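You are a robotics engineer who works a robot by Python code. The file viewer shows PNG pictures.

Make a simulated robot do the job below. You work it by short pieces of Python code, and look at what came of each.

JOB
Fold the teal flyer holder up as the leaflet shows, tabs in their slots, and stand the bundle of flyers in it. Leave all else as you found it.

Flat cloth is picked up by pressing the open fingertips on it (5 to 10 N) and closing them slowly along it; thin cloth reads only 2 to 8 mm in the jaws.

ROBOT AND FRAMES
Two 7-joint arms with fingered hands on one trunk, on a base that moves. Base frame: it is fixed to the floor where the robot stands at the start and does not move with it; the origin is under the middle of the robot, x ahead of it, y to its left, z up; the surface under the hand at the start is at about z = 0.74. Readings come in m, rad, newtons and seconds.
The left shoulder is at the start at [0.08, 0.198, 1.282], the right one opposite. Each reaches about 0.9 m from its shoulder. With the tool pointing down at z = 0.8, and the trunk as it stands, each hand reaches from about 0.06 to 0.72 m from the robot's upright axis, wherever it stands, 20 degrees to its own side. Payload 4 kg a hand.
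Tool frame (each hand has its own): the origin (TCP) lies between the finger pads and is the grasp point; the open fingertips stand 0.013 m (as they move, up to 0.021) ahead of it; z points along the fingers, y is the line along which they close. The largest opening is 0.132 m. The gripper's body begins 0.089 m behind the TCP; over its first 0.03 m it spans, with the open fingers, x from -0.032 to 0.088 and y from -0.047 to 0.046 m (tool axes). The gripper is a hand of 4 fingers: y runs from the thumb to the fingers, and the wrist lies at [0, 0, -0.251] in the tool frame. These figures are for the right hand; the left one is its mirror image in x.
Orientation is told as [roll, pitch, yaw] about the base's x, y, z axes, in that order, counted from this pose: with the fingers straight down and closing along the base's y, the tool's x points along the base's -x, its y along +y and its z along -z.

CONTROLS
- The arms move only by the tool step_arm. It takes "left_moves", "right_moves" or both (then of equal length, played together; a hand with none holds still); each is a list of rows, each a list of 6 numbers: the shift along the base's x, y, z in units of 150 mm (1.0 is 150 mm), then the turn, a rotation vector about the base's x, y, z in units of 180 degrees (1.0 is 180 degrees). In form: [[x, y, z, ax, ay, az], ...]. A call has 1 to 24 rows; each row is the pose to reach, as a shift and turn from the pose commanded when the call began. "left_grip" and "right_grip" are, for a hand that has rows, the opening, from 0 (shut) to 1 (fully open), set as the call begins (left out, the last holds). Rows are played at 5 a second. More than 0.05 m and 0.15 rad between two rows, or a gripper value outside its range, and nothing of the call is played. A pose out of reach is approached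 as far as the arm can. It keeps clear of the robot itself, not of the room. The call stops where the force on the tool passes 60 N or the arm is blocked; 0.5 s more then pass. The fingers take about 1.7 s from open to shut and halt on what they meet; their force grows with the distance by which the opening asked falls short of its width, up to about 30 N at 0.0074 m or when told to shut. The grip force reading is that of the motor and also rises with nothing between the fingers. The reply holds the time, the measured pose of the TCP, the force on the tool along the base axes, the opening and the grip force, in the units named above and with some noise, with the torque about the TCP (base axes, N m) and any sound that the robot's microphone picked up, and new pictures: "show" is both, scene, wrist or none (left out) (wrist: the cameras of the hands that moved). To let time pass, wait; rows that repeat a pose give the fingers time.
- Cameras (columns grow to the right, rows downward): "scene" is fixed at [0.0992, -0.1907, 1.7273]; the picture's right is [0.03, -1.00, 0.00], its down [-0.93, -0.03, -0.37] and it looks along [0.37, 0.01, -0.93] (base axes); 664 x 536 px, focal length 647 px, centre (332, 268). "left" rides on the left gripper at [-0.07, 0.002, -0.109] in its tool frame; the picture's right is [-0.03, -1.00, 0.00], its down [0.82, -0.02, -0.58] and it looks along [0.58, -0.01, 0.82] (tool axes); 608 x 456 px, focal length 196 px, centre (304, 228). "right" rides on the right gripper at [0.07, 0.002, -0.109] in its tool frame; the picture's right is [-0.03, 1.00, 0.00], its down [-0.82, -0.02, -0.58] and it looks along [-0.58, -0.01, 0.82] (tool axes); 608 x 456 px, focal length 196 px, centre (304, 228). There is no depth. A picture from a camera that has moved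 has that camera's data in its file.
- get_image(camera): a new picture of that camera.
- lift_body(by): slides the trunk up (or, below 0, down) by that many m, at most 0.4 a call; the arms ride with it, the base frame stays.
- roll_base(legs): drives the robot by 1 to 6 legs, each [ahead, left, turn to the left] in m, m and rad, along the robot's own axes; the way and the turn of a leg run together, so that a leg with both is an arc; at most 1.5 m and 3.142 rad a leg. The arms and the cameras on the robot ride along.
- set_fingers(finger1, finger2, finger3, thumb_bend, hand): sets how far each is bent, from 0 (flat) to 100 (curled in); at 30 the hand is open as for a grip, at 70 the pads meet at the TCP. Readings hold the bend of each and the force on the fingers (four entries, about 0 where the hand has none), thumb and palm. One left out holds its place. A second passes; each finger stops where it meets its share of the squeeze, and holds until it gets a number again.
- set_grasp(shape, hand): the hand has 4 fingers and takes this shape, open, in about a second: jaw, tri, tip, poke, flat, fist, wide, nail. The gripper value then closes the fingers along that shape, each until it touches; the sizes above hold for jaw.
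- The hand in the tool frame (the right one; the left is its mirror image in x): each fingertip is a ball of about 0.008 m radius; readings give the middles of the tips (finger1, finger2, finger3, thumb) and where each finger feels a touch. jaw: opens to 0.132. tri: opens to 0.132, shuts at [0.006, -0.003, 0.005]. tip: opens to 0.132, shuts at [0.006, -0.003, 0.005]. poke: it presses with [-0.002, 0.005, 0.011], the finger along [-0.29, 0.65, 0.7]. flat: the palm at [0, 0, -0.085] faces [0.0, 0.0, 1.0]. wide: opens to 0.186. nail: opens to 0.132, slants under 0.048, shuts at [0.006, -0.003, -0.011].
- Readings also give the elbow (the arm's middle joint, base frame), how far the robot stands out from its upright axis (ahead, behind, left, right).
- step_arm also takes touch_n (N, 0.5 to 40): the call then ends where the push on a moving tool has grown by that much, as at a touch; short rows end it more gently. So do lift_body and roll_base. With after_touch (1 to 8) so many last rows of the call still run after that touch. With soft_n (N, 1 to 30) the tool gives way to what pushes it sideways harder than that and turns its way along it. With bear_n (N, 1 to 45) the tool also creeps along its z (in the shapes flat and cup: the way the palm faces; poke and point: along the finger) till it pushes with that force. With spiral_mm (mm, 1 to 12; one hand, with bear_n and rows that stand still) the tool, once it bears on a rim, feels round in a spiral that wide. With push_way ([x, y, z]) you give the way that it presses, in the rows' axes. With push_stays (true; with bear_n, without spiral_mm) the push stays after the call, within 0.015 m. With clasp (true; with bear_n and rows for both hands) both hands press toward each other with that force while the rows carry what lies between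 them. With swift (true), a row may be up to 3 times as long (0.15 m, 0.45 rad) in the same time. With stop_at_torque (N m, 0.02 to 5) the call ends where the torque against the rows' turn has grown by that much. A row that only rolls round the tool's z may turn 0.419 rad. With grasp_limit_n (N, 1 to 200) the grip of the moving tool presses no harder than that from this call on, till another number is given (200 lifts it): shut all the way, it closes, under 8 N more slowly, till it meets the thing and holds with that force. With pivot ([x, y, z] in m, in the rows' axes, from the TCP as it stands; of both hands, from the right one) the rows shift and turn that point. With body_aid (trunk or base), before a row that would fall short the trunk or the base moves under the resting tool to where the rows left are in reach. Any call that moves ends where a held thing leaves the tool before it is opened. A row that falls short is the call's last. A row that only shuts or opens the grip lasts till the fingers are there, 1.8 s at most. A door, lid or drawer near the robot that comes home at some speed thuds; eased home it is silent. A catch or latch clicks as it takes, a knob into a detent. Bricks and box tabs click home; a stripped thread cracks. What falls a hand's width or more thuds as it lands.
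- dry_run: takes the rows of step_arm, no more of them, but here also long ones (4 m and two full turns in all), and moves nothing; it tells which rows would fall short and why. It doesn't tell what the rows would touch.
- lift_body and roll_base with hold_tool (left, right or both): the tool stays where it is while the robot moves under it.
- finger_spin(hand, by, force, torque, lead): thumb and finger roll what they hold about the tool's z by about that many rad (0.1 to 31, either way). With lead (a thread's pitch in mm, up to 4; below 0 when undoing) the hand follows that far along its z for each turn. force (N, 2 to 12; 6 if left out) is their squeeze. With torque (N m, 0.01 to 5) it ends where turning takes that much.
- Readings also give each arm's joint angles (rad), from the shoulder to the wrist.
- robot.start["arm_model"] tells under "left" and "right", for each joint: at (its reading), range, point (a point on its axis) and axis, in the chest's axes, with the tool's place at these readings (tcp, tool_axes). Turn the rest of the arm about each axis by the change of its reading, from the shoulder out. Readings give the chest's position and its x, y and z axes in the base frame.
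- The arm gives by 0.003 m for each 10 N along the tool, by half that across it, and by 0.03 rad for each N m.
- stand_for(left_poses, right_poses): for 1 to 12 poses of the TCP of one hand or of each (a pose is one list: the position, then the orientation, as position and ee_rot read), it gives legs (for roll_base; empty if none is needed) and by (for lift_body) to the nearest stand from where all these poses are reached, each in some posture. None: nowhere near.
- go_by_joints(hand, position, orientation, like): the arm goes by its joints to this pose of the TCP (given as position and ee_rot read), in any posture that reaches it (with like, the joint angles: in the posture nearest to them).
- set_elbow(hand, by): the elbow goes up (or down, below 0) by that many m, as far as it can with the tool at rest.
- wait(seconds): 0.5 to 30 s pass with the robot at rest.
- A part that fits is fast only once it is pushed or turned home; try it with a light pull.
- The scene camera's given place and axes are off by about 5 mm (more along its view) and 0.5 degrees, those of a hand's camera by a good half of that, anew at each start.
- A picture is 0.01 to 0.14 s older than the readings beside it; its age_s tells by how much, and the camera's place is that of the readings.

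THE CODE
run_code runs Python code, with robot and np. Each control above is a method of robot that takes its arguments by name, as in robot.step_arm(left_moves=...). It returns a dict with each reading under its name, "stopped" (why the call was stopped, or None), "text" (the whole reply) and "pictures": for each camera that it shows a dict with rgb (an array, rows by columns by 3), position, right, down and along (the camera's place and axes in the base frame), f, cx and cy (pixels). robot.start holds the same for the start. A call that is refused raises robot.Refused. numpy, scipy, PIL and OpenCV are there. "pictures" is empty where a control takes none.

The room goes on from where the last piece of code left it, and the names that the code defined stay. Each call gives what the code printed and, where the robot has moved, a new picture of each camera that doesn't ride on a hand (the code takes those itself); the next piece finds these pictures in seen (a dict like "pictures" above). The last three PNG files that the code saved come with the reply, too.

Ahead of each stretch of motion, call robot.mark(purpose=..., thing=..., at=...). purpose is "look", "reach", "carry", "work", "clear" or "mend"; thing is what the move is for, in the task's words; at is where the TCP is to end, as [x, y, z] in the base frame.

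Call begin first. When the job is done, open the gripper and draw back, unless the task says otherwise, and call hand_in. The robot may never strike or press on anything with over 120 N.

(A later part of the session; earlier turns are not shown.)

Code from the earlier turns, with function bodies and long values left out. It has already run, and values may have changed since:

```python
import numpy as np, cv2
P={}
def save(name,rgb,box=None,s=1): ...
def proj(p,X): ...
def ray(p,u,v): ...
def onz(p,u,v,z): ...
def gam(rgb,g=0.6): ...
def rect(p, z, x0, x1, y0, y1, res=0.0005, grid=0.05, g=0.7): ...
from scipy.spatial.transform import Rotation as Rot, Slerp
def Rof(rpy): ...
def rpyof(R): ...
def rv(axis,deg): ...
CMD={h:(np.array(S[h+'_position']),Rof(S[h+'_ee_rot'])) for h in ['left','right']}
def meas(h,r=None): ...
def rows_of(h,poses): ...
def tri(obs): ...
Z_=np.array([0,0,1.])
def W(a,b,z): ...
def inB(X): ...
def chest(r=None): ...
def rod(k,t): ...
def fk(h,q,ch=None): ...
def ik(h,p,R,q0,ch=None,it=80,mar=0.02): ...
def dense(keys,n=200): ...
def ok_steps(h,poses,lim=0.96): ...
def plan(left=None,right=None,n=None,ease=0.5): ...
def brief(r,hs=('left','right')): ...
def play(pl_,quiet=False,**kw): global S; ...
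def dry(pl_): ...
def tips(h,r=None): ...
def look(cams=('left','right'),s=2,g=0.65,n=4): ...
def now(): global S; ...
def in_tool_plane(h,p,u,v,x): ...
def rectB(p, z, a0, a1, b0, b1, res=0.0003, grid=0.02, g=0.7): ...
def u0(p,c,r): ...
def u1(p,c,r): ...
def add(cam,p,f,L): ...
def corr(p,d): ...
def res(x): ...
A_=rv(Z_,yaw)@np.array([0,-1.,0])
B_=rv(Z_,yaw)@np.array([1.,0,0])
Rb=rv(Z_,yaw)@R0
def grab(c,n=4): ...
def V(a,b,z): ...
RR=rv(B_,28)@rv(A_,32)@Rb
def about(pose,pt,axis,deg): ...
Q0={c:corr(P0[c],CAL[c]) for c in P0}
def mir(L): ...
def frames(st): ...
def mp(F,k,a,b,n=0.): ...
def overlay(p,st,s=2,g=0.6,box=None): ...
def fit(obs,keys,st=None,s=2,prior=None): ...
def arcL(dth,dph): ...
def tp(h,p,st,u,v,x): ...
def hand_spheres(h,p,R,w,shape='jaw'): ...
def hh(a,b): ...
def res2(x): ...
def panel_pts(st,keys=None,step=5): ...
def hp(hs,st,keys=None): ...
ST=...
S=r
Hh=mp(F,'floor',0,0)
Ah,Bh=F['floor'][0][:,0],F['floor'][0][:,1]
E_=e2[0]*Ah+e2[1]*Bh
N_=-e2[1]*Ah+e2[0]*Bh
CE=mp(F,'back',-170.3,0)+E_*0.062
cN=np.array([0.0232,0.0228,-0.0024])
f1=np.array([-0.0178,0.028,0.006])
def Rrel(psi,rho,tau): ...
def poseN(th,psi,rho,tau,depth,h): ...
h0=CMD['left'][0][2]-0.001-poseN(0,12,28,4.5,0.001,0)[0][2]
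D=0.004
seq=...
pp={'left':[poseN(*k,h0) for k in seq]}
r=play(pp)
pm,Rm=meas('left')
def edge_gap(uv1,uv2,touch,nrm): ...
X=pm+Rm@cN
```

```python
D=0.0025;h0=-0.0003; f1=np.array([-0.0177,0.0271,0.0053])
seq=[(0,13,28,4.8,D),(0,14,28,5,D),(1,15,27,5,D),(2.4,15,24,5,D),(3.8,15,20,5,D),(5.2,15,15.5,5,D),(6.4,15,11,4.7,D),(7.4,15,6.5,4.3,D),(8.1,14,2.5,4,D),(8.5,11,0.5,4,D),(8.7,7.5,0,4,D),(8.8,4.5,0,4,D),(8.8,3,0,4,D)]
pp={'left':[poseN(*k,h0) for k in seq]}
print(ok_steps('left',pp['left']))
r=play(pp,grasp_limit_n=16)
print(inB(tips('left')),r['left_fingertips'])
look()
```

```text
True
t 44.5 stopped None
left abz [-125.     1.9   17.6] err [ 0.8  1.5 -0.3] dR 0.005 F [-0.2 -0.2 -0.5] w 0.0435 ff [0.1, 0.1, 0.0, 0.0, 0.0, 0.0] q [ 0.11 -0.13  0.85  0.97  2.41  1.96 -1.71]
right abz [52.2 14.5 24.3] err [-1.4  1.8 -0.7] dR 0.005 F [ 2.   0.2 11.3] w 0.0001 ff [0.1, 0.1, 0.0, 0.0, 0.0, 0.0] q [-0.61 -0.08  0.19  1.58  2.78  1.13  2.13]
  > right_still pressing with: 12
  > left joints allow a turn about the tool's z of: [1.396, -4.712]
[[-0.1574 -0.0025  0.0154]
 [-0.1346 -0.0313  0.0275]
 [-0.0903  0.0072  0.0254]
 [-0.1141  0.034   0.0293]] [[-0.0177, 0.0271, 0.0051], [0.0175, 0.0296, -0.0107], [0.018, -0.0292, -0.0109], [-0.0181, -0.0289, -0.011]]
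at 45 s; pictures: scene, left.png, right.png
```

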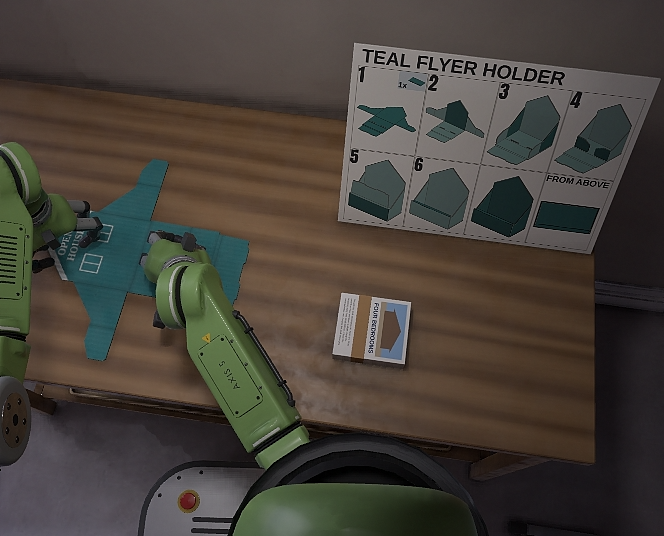

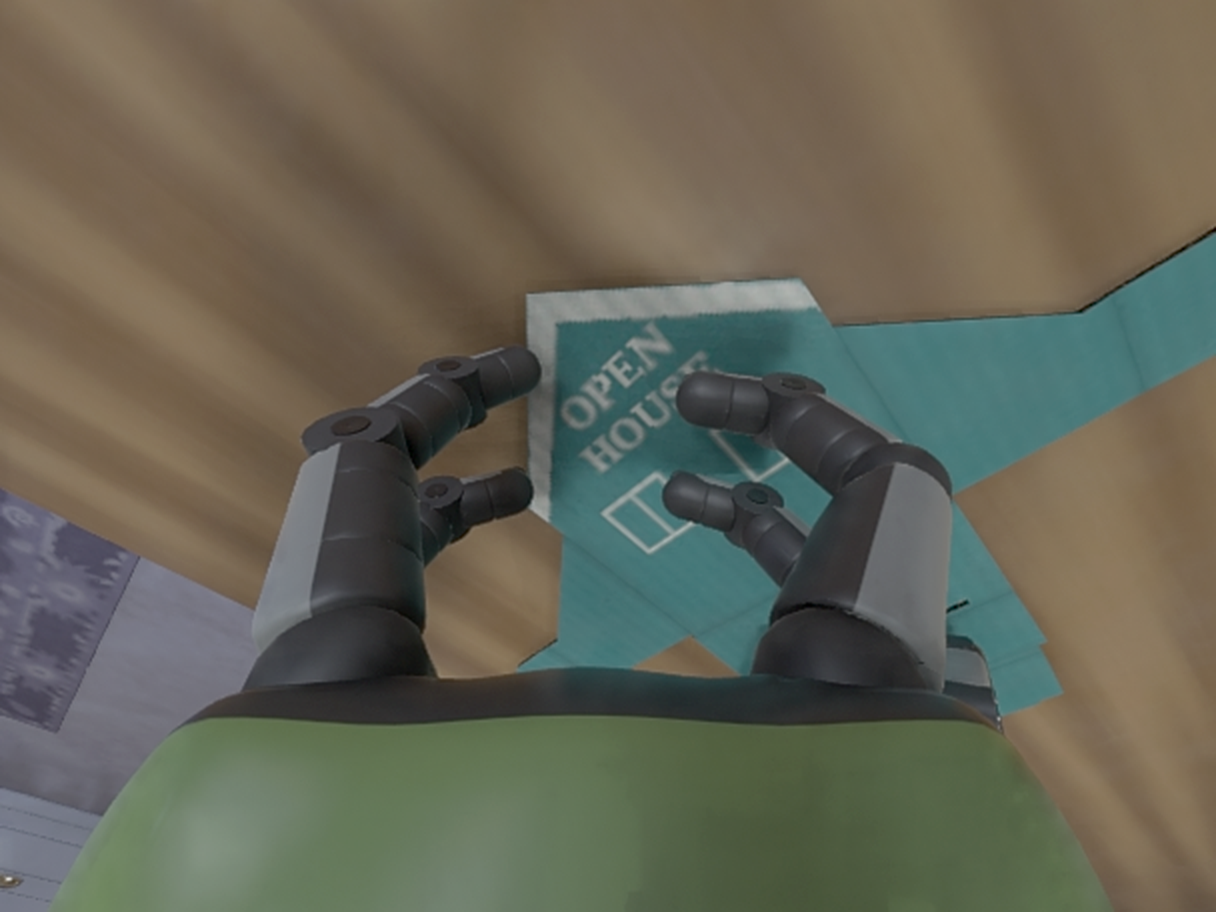

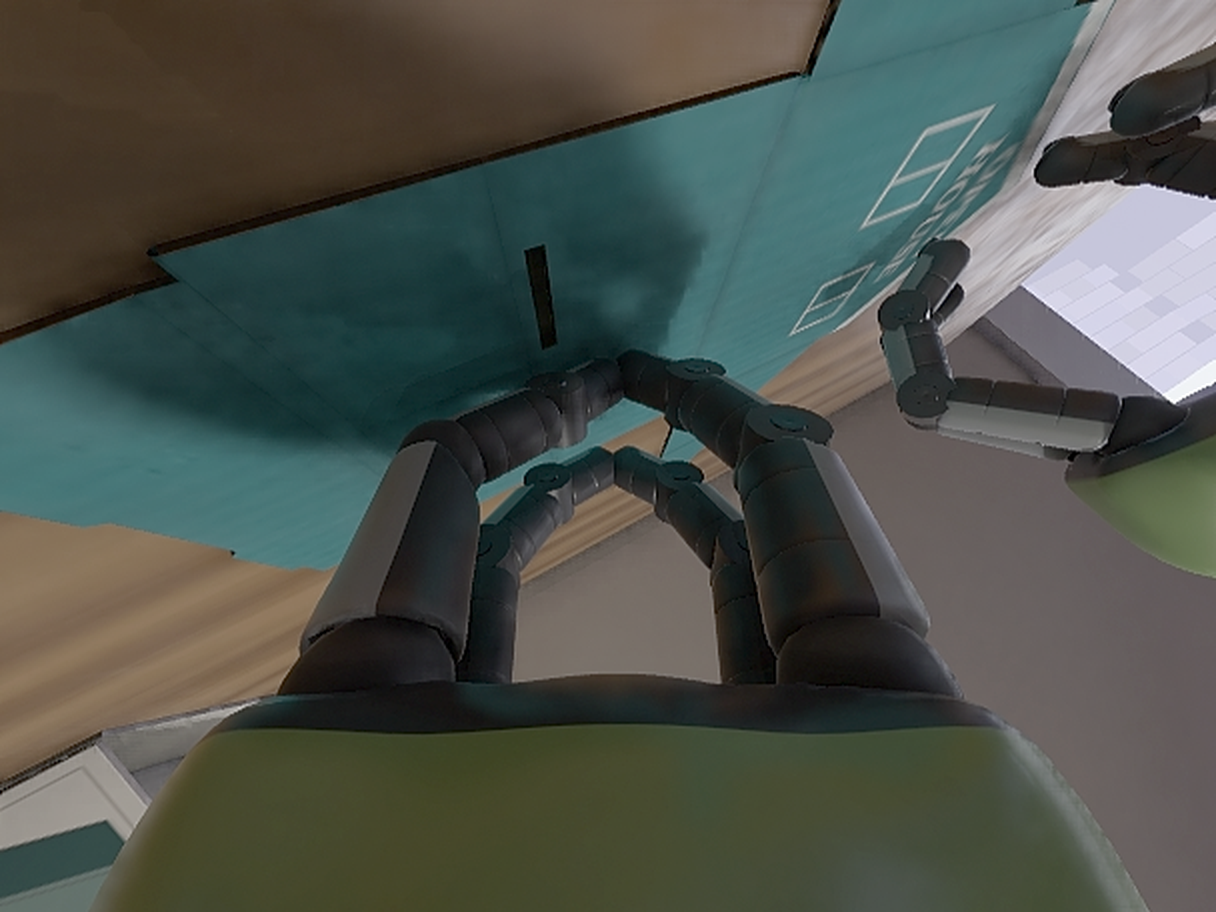

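```python
cN=np.array([0.0226,0.0258,-0.0025])
q0=poseN(0,18,28,6.5,-0.007,0.003)
pp=plan(left=[(poseN(0,15,20,6,-0.007,0.013)),q0],n=6)
print([hp(hand_spheres('left',*k,0.042,'nail'),ST,['back'])['back'] for k in pp['left']],[round(float(inB(k[0]+k[1]@f1)[2]),4) for k in pp['left']])
robot.mark(purpose='mend',thing='get a nail under the back panel',at=list(map(float,poseN(0,18,28,6.5,0.001,0)[0])))
r=play(pp,quiet=True,grasp_limit_n=30); print(r['left_fingertips'],inB(tips('left')))
r=play({'left':[poseN(0,18,28,6.5,d,h) for d,h in [(-0.007,0.001),(-0.0055,0.001),(-0.003,0.001),(-0.0005,0.001),(0.001,0.001),(0.001,0.001),(0.001,0.001)]]},bear_n=3,push_way=[0,0,-1])
print(inB(tips('left')),(tips('left')[:2]-CE)@N_,r['left_fingertips'])
look(('left',))
```

```text
[16.9, 17.6, 16.9, 14.7, 10.5, 6.7] [0.017, 0.0182, 0.0188, 0.0189, 0.0172, 0.0144]
[[-0.0177, 0.0271, 0.0051], [0.0175, 0.0296, -0.0107], [0.018, -0.0292, -0.0109], [-0.0181, -0.0289, -0.011]] [[-0.1689 -0.0155  0.0134]
 [-0.1394 -0.0403  0.0106]
 [-0.1039  0.0061  0.0167]
 [-0.1306  0.0235  0.0336]]
t 47.7 stopped None
left abz [-133.5   -0.    11.2] err [0. 0. 0.] dR 0.000 F [-3.5 -0.8  4. ] w 0.0435 ff [0.1, 6.4, 0.0, 0.0, 0.0, 0.0] q [ 0.02 -0.37  0.74  1.3   2.4   1.5  -1.14]
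right abz [52.1 14.4 24.4] err [-1.5  1.7 -0.6] dR 0.007 F [ 2.3  1.  12.2] w 0.0001 ff [0.0, 0.0, 0.0, 0.0, 0.0, 0.0] q [-0.61 -0.07  0.19  1.58  2.78  1.13  2.13]
  > left_mean force: [-1.13, 3.8, 4.46]
  > left_touch: [-, [0.0236, 0.0291, -0.0016], -, -]
  > right_mean force: [0.97, -2.49, 11.0]
  > right_still pressing with: 12
  > left joints allow a turn about the tool's z of: [1.92, -4.189]
[[-0.1644 -0.0111  0.0124]
 [-0.1361 -0.0389  0.0081]
 [-0.0994  0.0105  0.0151]
 [-0.126   0.028   0.0321]] [-0.0124 -0.0074] [[-0.0177, 0.0271, 0.0051], [0.0187, 0.0328, -0.0101], [0.018, -0.0292, -0.0109], [-0.0181, -0.0289, -0.011]]
at 48 s; pictures: scene, left.png
```

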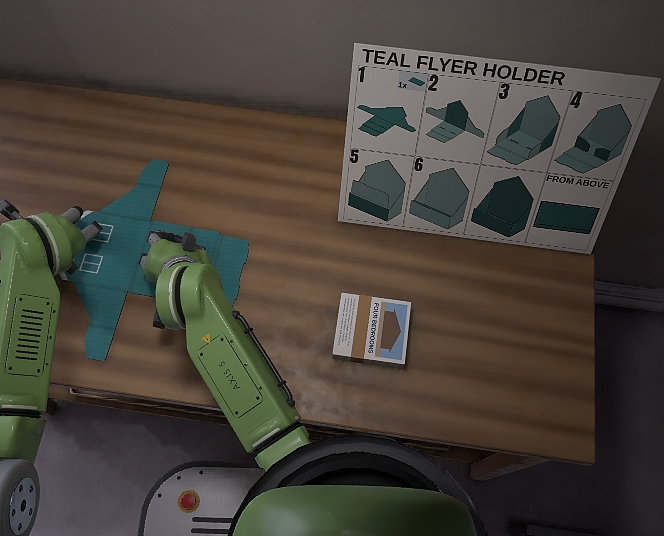

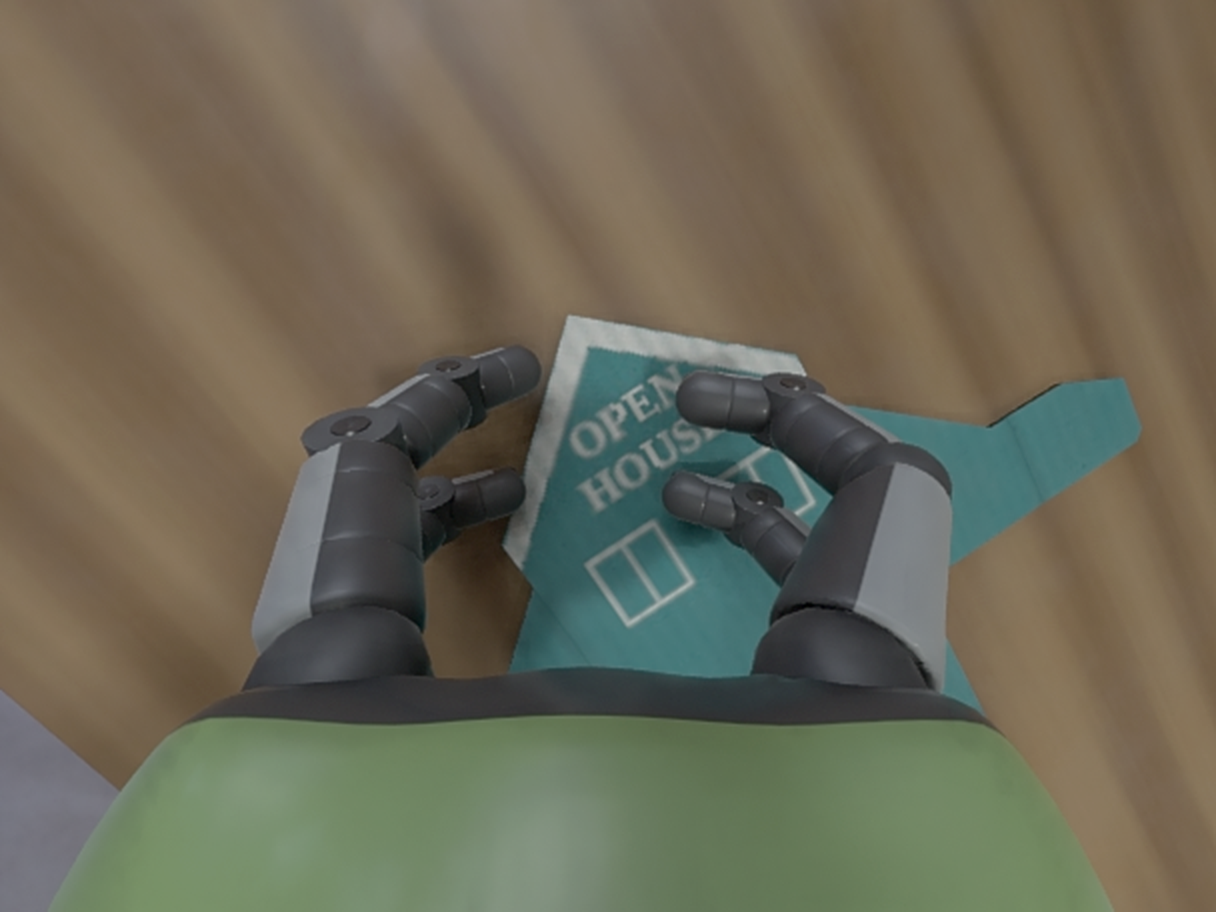

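```python
pm,Rm=meas('left')
print('now',edge_gap((569,316),(502,543),np.array([0.0236,0.0291,-0.0016]),Rm.T@Z_))
X=pm+Rm@cN; print('nominal corner',(X-CE)@N_,(X-CE)@E_,X[2]-CE[2])
h0=CMD['left'][0][2]-0.001-poseN(0,18,28,6.5,0.001,0)[0][2]; print(h0)
CMD['left']=poseN(0,18,28,6.5,0.001,h0)
D=0.0042
robot.mark(purpose='work',thing='raise the back panel onto a fingertip',at=list(map(float,poseN(8.8,4,0,4,D,h0)[0])))
seq=[(0,18,28,6.5,0.003),(0,18,28,6.5,D),(1,18,28,6.5,D),(2.5,18,27,6.3,D),(4,18,25,6,D)]
r=play({'left':[poseN(*k,h0) for k in seq]})
print(inB(tips('left')),r['left_fingertips'])
look()
```

```text
now (np.float64(-0.0019445161137932939), np.float64(0.08504187685155735), np.float64(0.06333979042971512))
nominal corner 6.31803137771276e-05 -0.0012750344449219827 0.0008198109672776788
-0.0002956522547929996
t 49.1 stopped None
left abz [-129.6    2.9   17.1] err [-0.4  1.1 -0.9] dR 0.004 F [-2.6 -1.9  0.5] w 0.0435 ff [0.1, 3.4, 0.0, 0.0, 0.0, 0.2] q [-0.01 -0.36  0.75  1.28  2.34  1.56 -1.14]
right abz [52.2 14.5 24.3] err [-1.4  1.8 -0.7] dR 0.004 F [ 2.3  0.9 11.7] w 0.0001 ff [0.0, 0.0, 0.0, 0.0, 0.0, 0.0] q [-0.61 -0.08  0.19  1.58  2.78  1.13  2.13]
  > left_touch: [-, [0.0233, 0.0328, -0.0015], -, -]
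  > right_still pressing with: 12
  > left joints allow a turn about the tool's z of: [1.92, -4.189]
[[-0.1603 -0.0083  0.0195]
 [-0.1345 -0.0376  0.0135]
 [-0.0954  0.0136  0.0198]
 [-0.1216  0.0315  0.0371]] [[-0.0177, 0.0271, 0.0051], [0.0185, 0.0355, -0.0083], [0.018, -0.0292, -0.0109], [-0.0181, -0.0289, -0.011]]
at 49 s; pictures: scene, left.png, right.png
```

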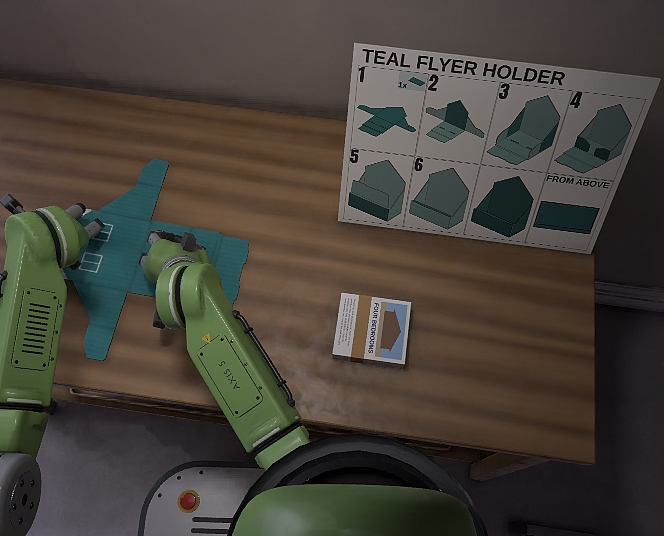

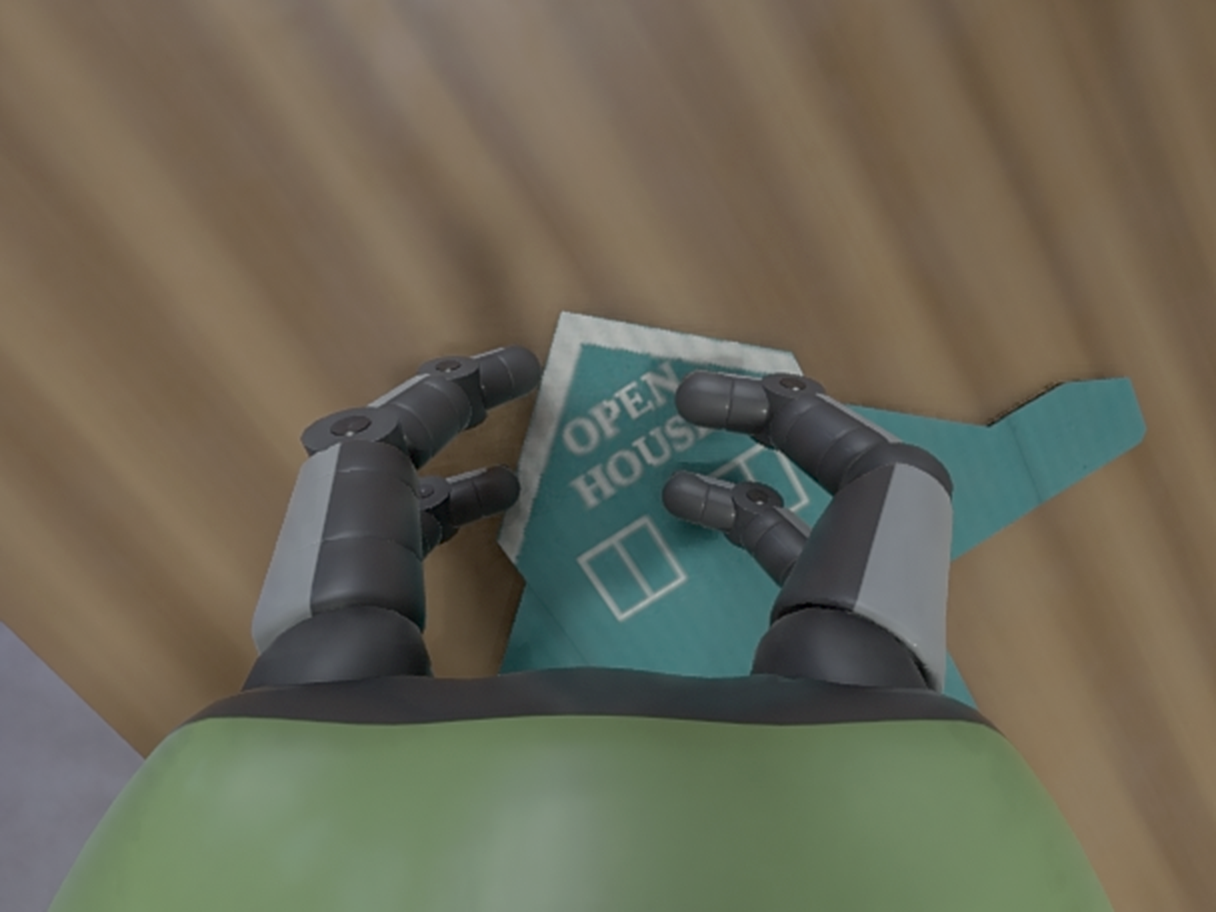

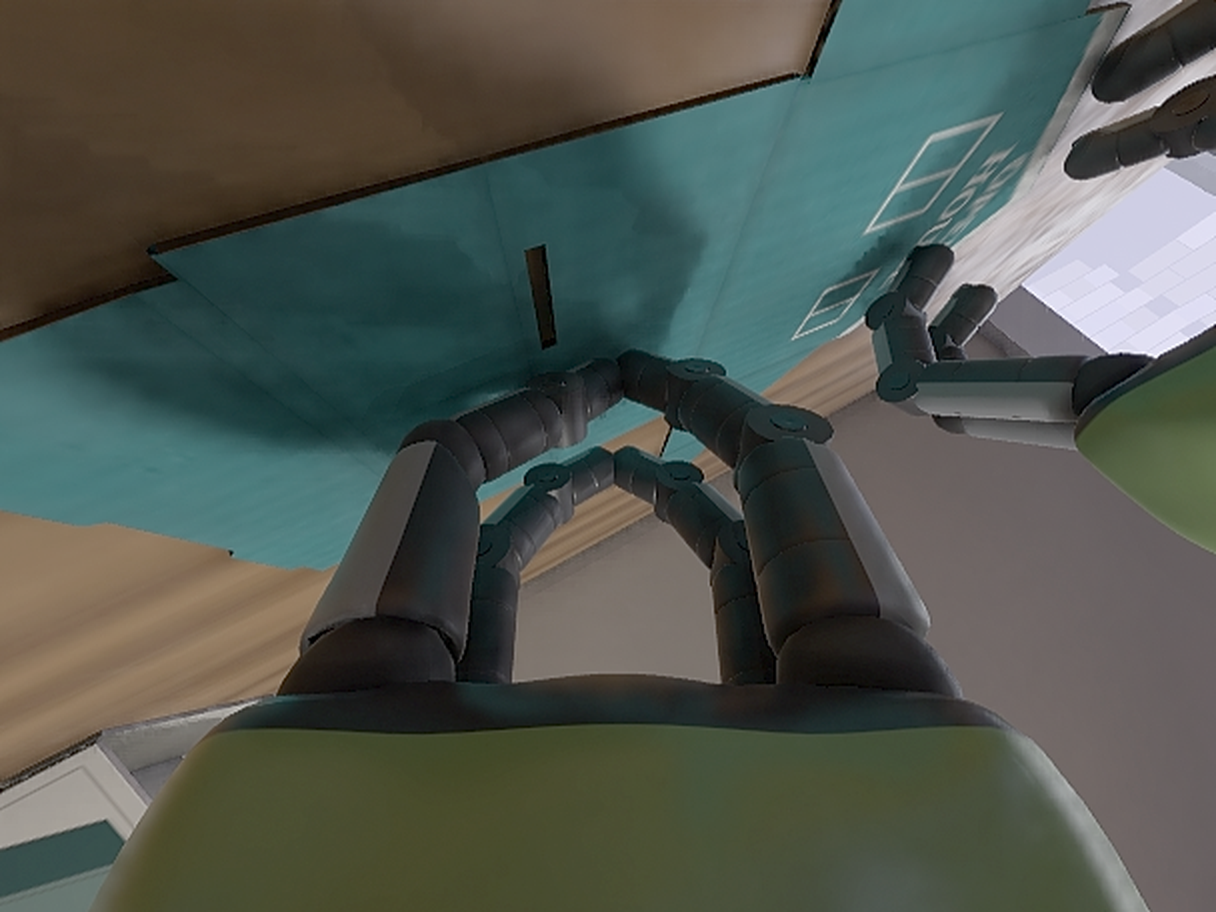

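```python
pc,Rc=CMD['left']
cN=np.array([0.023,0.032,-0.0008])
Cc=about((pc+Rc@cN,Rc),Hh,Bh,-4)[0]
def poseM(th,psi,rho,tau,d=0):
    R=Rrel(psi,rho,tau); return about((Cc+N_*d-R@cN,R),Hh,Bh,th)
print(np.linalg.norm(poseM(4,18,25,6)[0]-pc))
seq=[(4.4,20,24.5,5.8,0.0002),(5.2,22.5,22,5.4,0.0004),(6.2,24,18,5,0.0005),(7.2,24,13.5,4.6,0.0005),(8.2,24,9,4.3,0.0005),(9.1,24,4.5,4,0.0005),(9.8,23,0.5,4,0.0005),(10.3,20.5,-2.5,4,0.0005),(10.5,17,-3.5,4,0.0005),(10.6,13.5,-3.5,4,0.0005),(10.6,11,-3.5,4,0.0005),(10.6,10,-3.5,4,0.0005)]
pp={'left':[poseM(*k) for k in seq]}
print(ok_steps('left',pp['left']),[round(float(inB(k[0]+k[1]@f1)[2]),4) for k in pp['left']])
r=play(pp)
print(inB(tips('left')),r['left_fingertips'])
look()
```

```text
0.0
True [0.0211, 0.0217, 0.0218, 0.0215, 0.0212, 0.0205, 0.0196, 0.0187, 0.0182, 0.0182, 0.018, 0.0179]
t 51.9 stopped None
left abz [-123.7    4.6   20.5] err [1.8 0.9 0. ] dR 0.005 F [-0.7  0.6  0.2] w 0.0435 ff [0.1, 0.0, 0.0, 0.0, 0.0, 0.1] q [ 0.11 -0.09  0.83  0.94  2.39  2.01 -1.6 ]
right abz [52.2 14.6 24.2] err [-1.4  1.9 -0.8] dR 0.004 F [ 2.3  0.7 11.2] w 0.0001 ff [0.1, 0.0, 0.1, 0.1, 0.1, 0.0] q [-0.61 -0.08  0.19  1.58  2.78  1.13  2.13]
  > right_still pressing with: 12
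  > left joints allow a turn about the tool's z of: [1.396, -4.712]
[[-0.1552 -0.0039  0.0182]
 [-0.1319 -0.0332  0.0287]
 [-0.0899  0.0144  0.0285]
 [-0.1171  0.038   0.0317]] [[-0.0177, 0.0271, 0.0051], [0.0181, 0.0342, -0.0083], [0.018, -0.0292, -0.0109], [-0.0181, -0.0289, -0.011]]
at 52 s; pictures: scene, left.png, right.png
```

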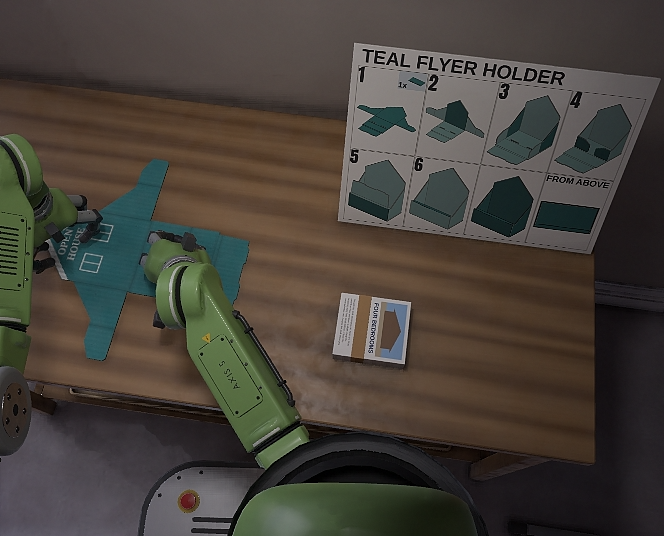

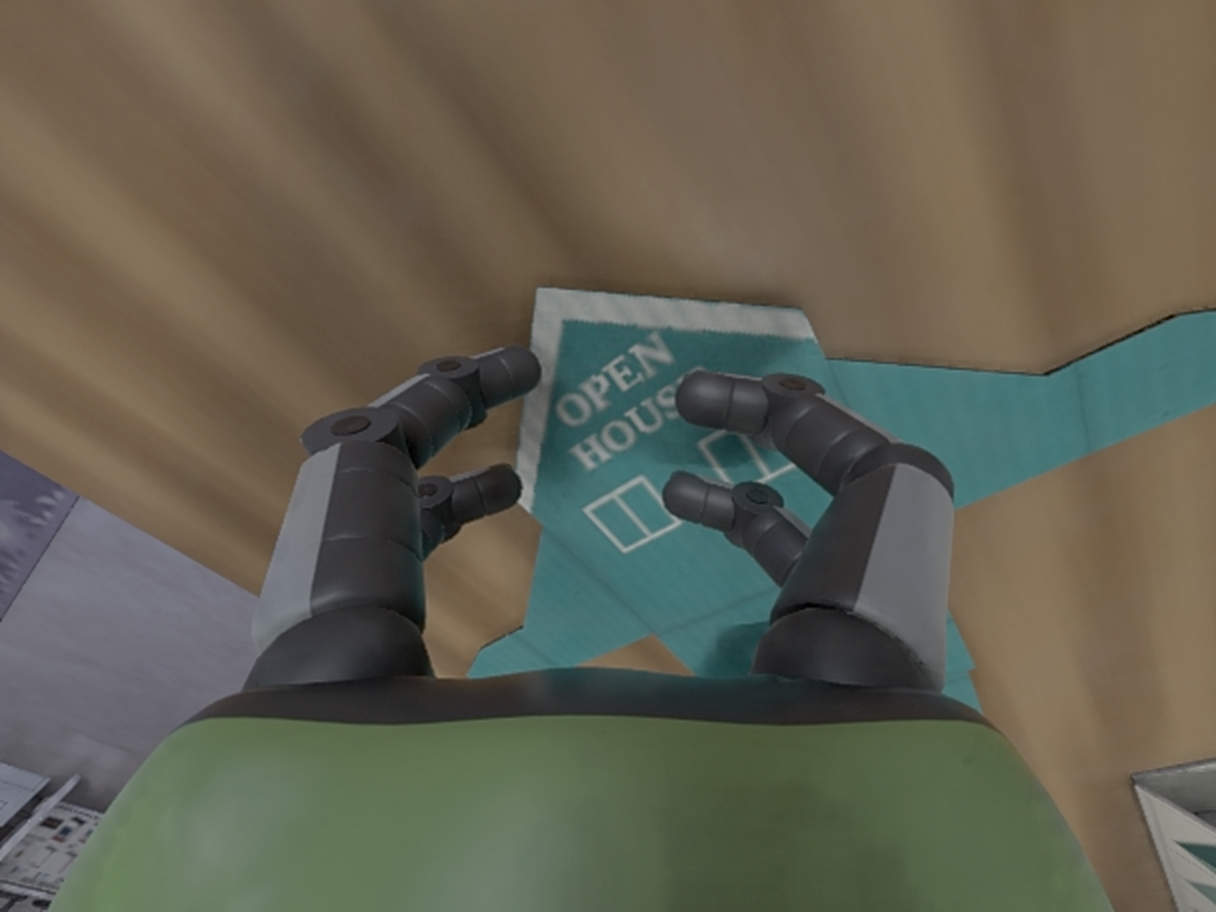

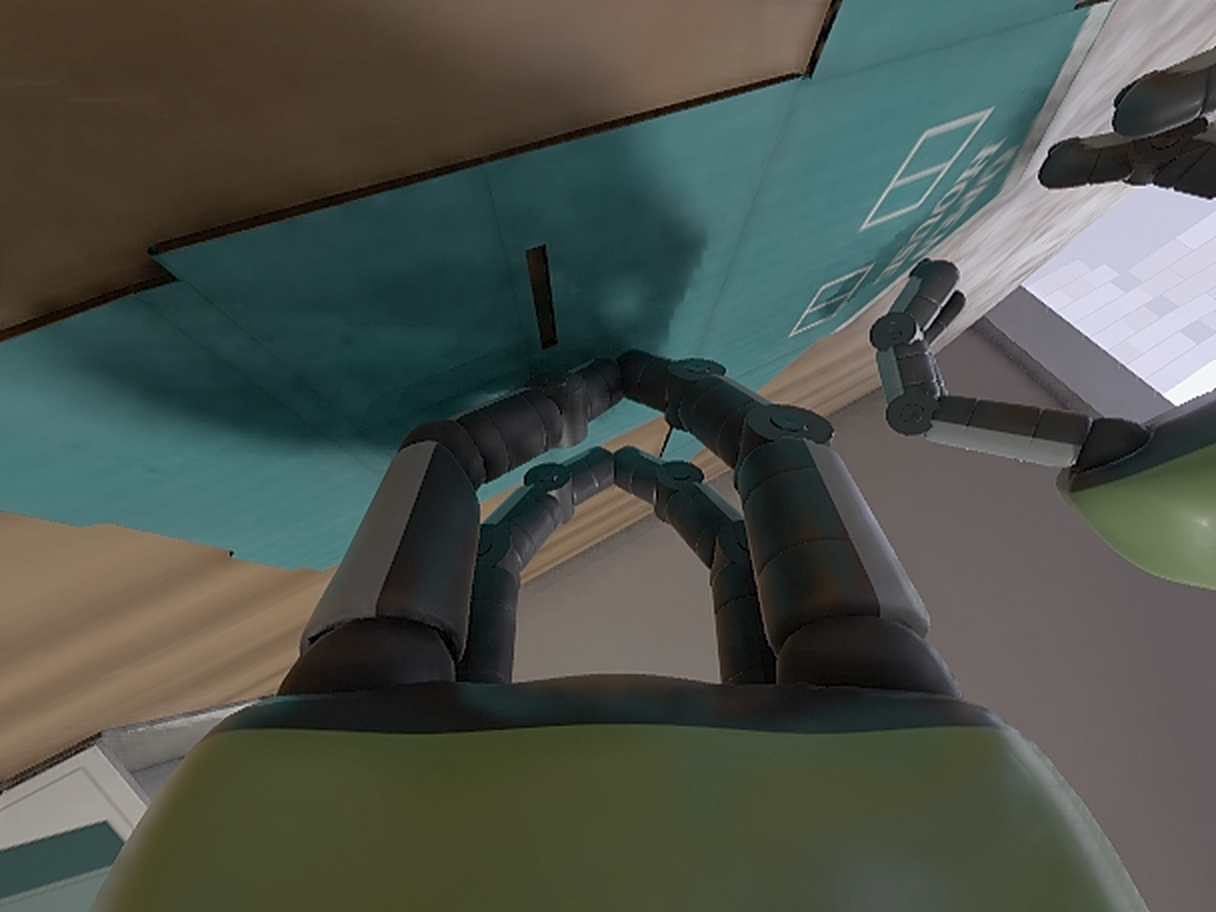

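```python
ed=[onz(Q0['left'],u/2,v/2,0.7397) for u,v in [(20,343),(250,371),(540,406),(760,434),(1190,485)]]
print(inB(np.array(ed)))
P['scene']=grab('scene')
print(inB(np.array([onz(P['scene'],u,v,0.7397) for u,v in [(90,389),(200,406),(320,422),(590,463)]])))
def chb(dx,dy=0,dz=0): c=chest(); return (c[0]+np.array([dx,dy,dz]),c[1])
def reach(h,poses,ch=None,q=None,n=5):
    q=np.array(S[h+'_joint angles']) if q is None else q; prev=CMD[h]; out=[]
    for p,R in poses:
        sl=Slerp([0,1],Rot.from_matrix([prev[1],R]))
        for s in np.linspace(1/n,1,n): q,e=ik(h,prev[0]*(1-s)+p*s,sl(s).as_matrix(),q,ch)
        prev=(p,R); pts=fk(h,q,ch)[2]
        print('  ',np.round(q,2),'err %.3f'%e,'elbow',np.round(pts[3],2),'wrist',np.round(pts[5],2))
    return q
def Rt(ta,tb,yw=0): return rv(B_,ta)@rv(A_,tb)@rv(Z_,yw)@Rb   # ta: wrist to the front, tb: wrist to the robot
sh_=-0.19
for dx in (0,-0.1,-0.19):
    print('base',dx);print(' right')
    reach('right',[(CMD['right'][0]+B_*sh_,RR),(W(0.06,sh_,0.03),Rt(35,10)),(W(0.03,sh_+0.11,0.03),Rt(20,0)),(W(0.03,sh_-0.11,0.03),Rt(15,10)),(W(0.15,sh_-0.03,0.0),Rt(10,30,90)),(W(0.064,sh_,0.03),Rt(10,25))],chb(dx))
    print(' left')
    reach('left',[(W(-0.123,sh_-0.015,0.0),Rt(0,28,87)),(W(-0.05,sh_-0.02,0.07),Rt(0,20,45)),(W(0,sh_,0.12),Rt(0,0,0)),(W(0,sh_,0.12),Rt(-20,0,0))],chb(dx))
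```

```text
[[-0.3798 -0.2111 -0.0003]
 [-0.2031 -0.2147 -0.0003]
 [ 0.0448 -0.2195 -0.0003]
 [ 0.2553 -0.2251 -0.0003]
 [ 0.7326 -0.2334 -0.0003]]
[[-0.0267 -0.2206 -0.0003]
 [ 0.1459 -0.2246 -0.0003]
 [ 0.3295 -0.2252 -0.0003]
 [ 0.7298 -0.2335 -0.0003]]
base 0
 right
   [-1.15 -0.42  0.2   1.9   2.35  1.29  2.68] err 0.000 elbow [ 0.05 -0.26  0.95] wrist [0.18 0.02 0.95]
   [-0.86 -0.09 -0.4   2.32  2.84  1.49  2.16] err 0.024 elbow [ 0.04 -0.24  0.95] wrist [ 0.24 -0.01  0.99]
   [-0.61  0.31 -0.21  1.76  2.75  1.98  1.68] err 0.000 elbow [ 0.16 -0.14  0.96] wrist [0.41 0.04 1.01]
   [-1.32 -0.04 -0.2   2.15  2.35  1.99  2.33] err 0.000 elbow [ 0.08 -0.21  0.94] wrist [0.15 0.08 1.01]
   [-1.26 -0.3  -0.28  2.25  2.15  1.69  0.91] err 0.000 elbow [ 0.05 -0.3   0.96] wrist [ 0.14 -0.01  0.95]
   [-1.16 -0.04 -0.21  2.11  2.17  1.9   2.2 ] err 0.000 elbow [ 0.08 -0.21  0.94] wrist [0.2  0.07 0.99]
 left
   [ 0.56 -0.52 -0.01  2.28  2.84  1.69 -1.21] err 0.035 elbow [-0.04  0.13  0.97] wrist [0.22 0.29 0.99]
   [ 0.18 -0.58 -0.07  2.55  2.63  1.89 -1.65] err 0.000 elbow [-0.08  0.17  0.98] wrist [0.21 0.22 1.05]
   [-0.15 -0.78  0.97  1.86  1.87  2.83 -2.78] err 0.000 elbow [0.03 0.21 1.  ] wrist [0.31 0.16 1.11]
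   [ 0.2  -0.8   1.03  1.75  2.24  2.84 -2.98] err 0.000 elbow [0.03 0.19 1.01] wrist [0.32 0.25 1.1 ]
base -0.1
 right
   [-0.83 -0.04 -0.2   1.97  2.59  1.22  2.35] err 0.000 elbow [-0.03 -0.21  0.94] wrist [0.18 0.02 0.95]
   [-0.64  0.15 -0.37  2.14  2.84  1.7   1.89] err 0.042 elbow [-0.   -0.18  0.94] wrist [ 0.24 -0.01  1.01]
   [-0.5   0.58 -0.23  1.38  2.84  1.85  1.59] err 0.000 elbow [ 0.14 -0.11  0.99] wrist [0.41 0.04 1.01]
   [-1.02  0.07 -0.17  2.02  2.46  1.95  2.07] err 0.000 elbow [-0.01 -0.17  0.94] wrist [0.15 0.08 1.01]
   [-0.86 -0.17 -0.23  2.12  2.35  1.53  0.59] err 0.000 elbow [-0.06 -0.24  0.95] wrist [ 0.14 -0.01  0.95]
   [-0.89  0.11 -0.19  1.93  2.32  1.77  2.02] err 0.000 elbow [ 0.01 -0.16  0.94] wrist [0.2  0.07 0.99]
 left
   [ 0.39 -0.12 -0.35  2.25  2.84  1.63 -1.02] err 0.016 elbow [-0.08  0.17  0.95] wrist [0.2  0.29 0.97]
   [ 0.1  -0.21 -0.13  2.36  2.51  2.07 -1.67] err 0.000 elbow [-0.08  0.19  0.95] wrist [0.21 0.22 1.05]
   [-0.11 -0.43  0.97  1.51  1.87  2.83 -2.83] err 0.000 elbow [0.03 0.19 1.  ] wrist [0.31 0.16 1.11]
   [ 0.14 -0.41  0.96  1.44  2.25  2.84 -2.92] err 0.000 elbow [0.03 0.21 1.  ] wrist [0.32 0.25 1.1 ]
base -0.19
 right
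   [-0.65  0.15 -0.2   1.76  2.74  1.17  2.16] err 0.000 elbow [-0.07 -0.16  0.94] wrist [0.18 0.02 0.95]
   [-0.51  0.36 -0.36  1.92  2.84  1.77  1.74] err 0.056 elbow [-0.03 -0.15  0.95] wrist [ 0.23 -0.    1.02]
   [-0.44  0.88 -0.36  1.11  2.84  1.76  1.57] err 0.033 elbow [ 0.11 -0.09  1.05] wrist [0.39 0.04 1.03]
   [-0.82  0.28 -0.28  1.88  2.55  1.91  1.9 ] err 0.000 elbow [-0.05 -0.14  0.95] wrist [0.15 0.08 1.01]
   [-0.64  0.08 -0.34  1.99  2.48  1.47  0.39] err 0.000 elbow [-0.11 -0.19  0.94] wrist [ 0.14 -0.01  0.95]
   [-0.71  0.34 -0.29  1.76  2.44  1.67  1.91] err 0.000 elbow [-0.03 -0.13  0.96] wrist [0.2  0.07 0.99]
 left
   [ 0.3   0.04 -0.21  1.94  2.84  1.58 -0.92] err 0.006 elbow [-0.1   0.2   0.94] wrist [0.2  0.29 0.97]
   [ 0.07  0.05 -0.11  2.09  2.49  2.08 -1.65] err 0.000 elbow [-0.08  0.2   0.94] wrist [0.21 0.22 1.05]
   [-0.09  0.04  0.62  1.4   1.87  2.84 -2.86] err 0.000 elbow [0.03 0.19 1.  ] wrist [0.31 0.16 1.11]
   [ 0.11  0.09  0.55  1.38  2.25  2.84 -2.89] err 0.000 elbow [0.03 0.22 1.  ] wrist [0.32 0.25 1.1 ]
at 52 s; pictures: none, as the robot has not moved
```

```python
pR=meas('right')[0]; CMD['right']=(pR,RR)
pp=plan(right=[(pR+B_*(-0.19),RR)],n=14,ease=0.9)
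dry(pp)
```

```text
every row is in reach
right fingertips at the last pose, as now bent (base frame): [[0.309, 0.125, 0.748], [0.338, 0.111, 0.765], [0.337, 0.101, 0.76], [0.307, 0.115, 0.746]]
at 52 s; pictures: scene
```

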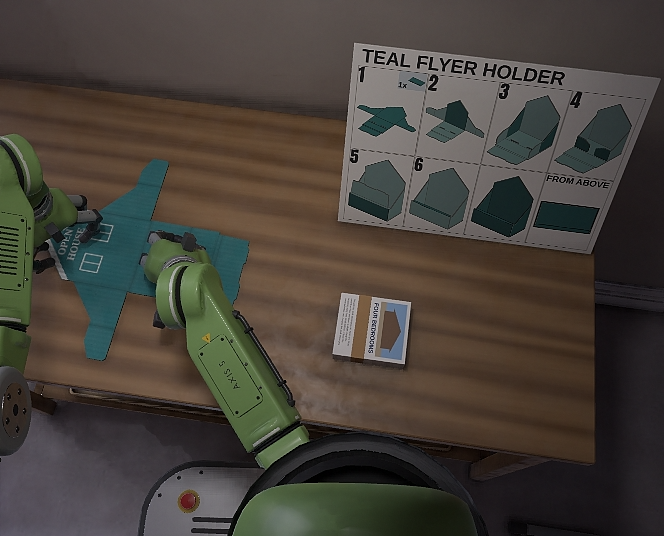

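```python
robot.mark(purpose='carry',thing='flyer holder blank, to overhang the table edge',at=list(map(float,pp['right'][-1][0])))
r=play(pp,bear_n=9,push_way=[0,0,-1],push_stays=True)
print(inB(tips('right')))
look(('scene','left','right'))
```

```text
t 55.0 stopped None
left abz [-124.     5.    20.5] err [1.4 1.3 0. ] dR 0.005 F [ 0.6 -0.   0.1] w 0.0435 ff [0.0, 0.1, 0.1, 0.0, 0.1, 0.0] q [ 0.11 -0.09  0.83  0.94  2.39  2.01 -1.6 ]
right abz [  51.5 -176.4   21.1] err [0. 0. 0.] dR 0.000 F [-0.3  3.2  9.8] w 0.0001 ff [0.0, 0.0, 0.1, 0.0, 0.1, 0.0] q [-1.15 -0.41  0.2   1.88  2.34  1.27  2.71]
  > right_still pressing with: 9
  > right joints allow a turn about the tool's z of: [0.175, -5.76]
[[ 0.0384 -0.1893  0.0116]
 [ 0.0478 -0.1583  0.0284]
 [ 0.0585 -0.1582  0.0235]
 [ 0.0475 -0.1891  0.0098]]
at 55 s; pictures: scene, scene.png, left.png, right.png
```

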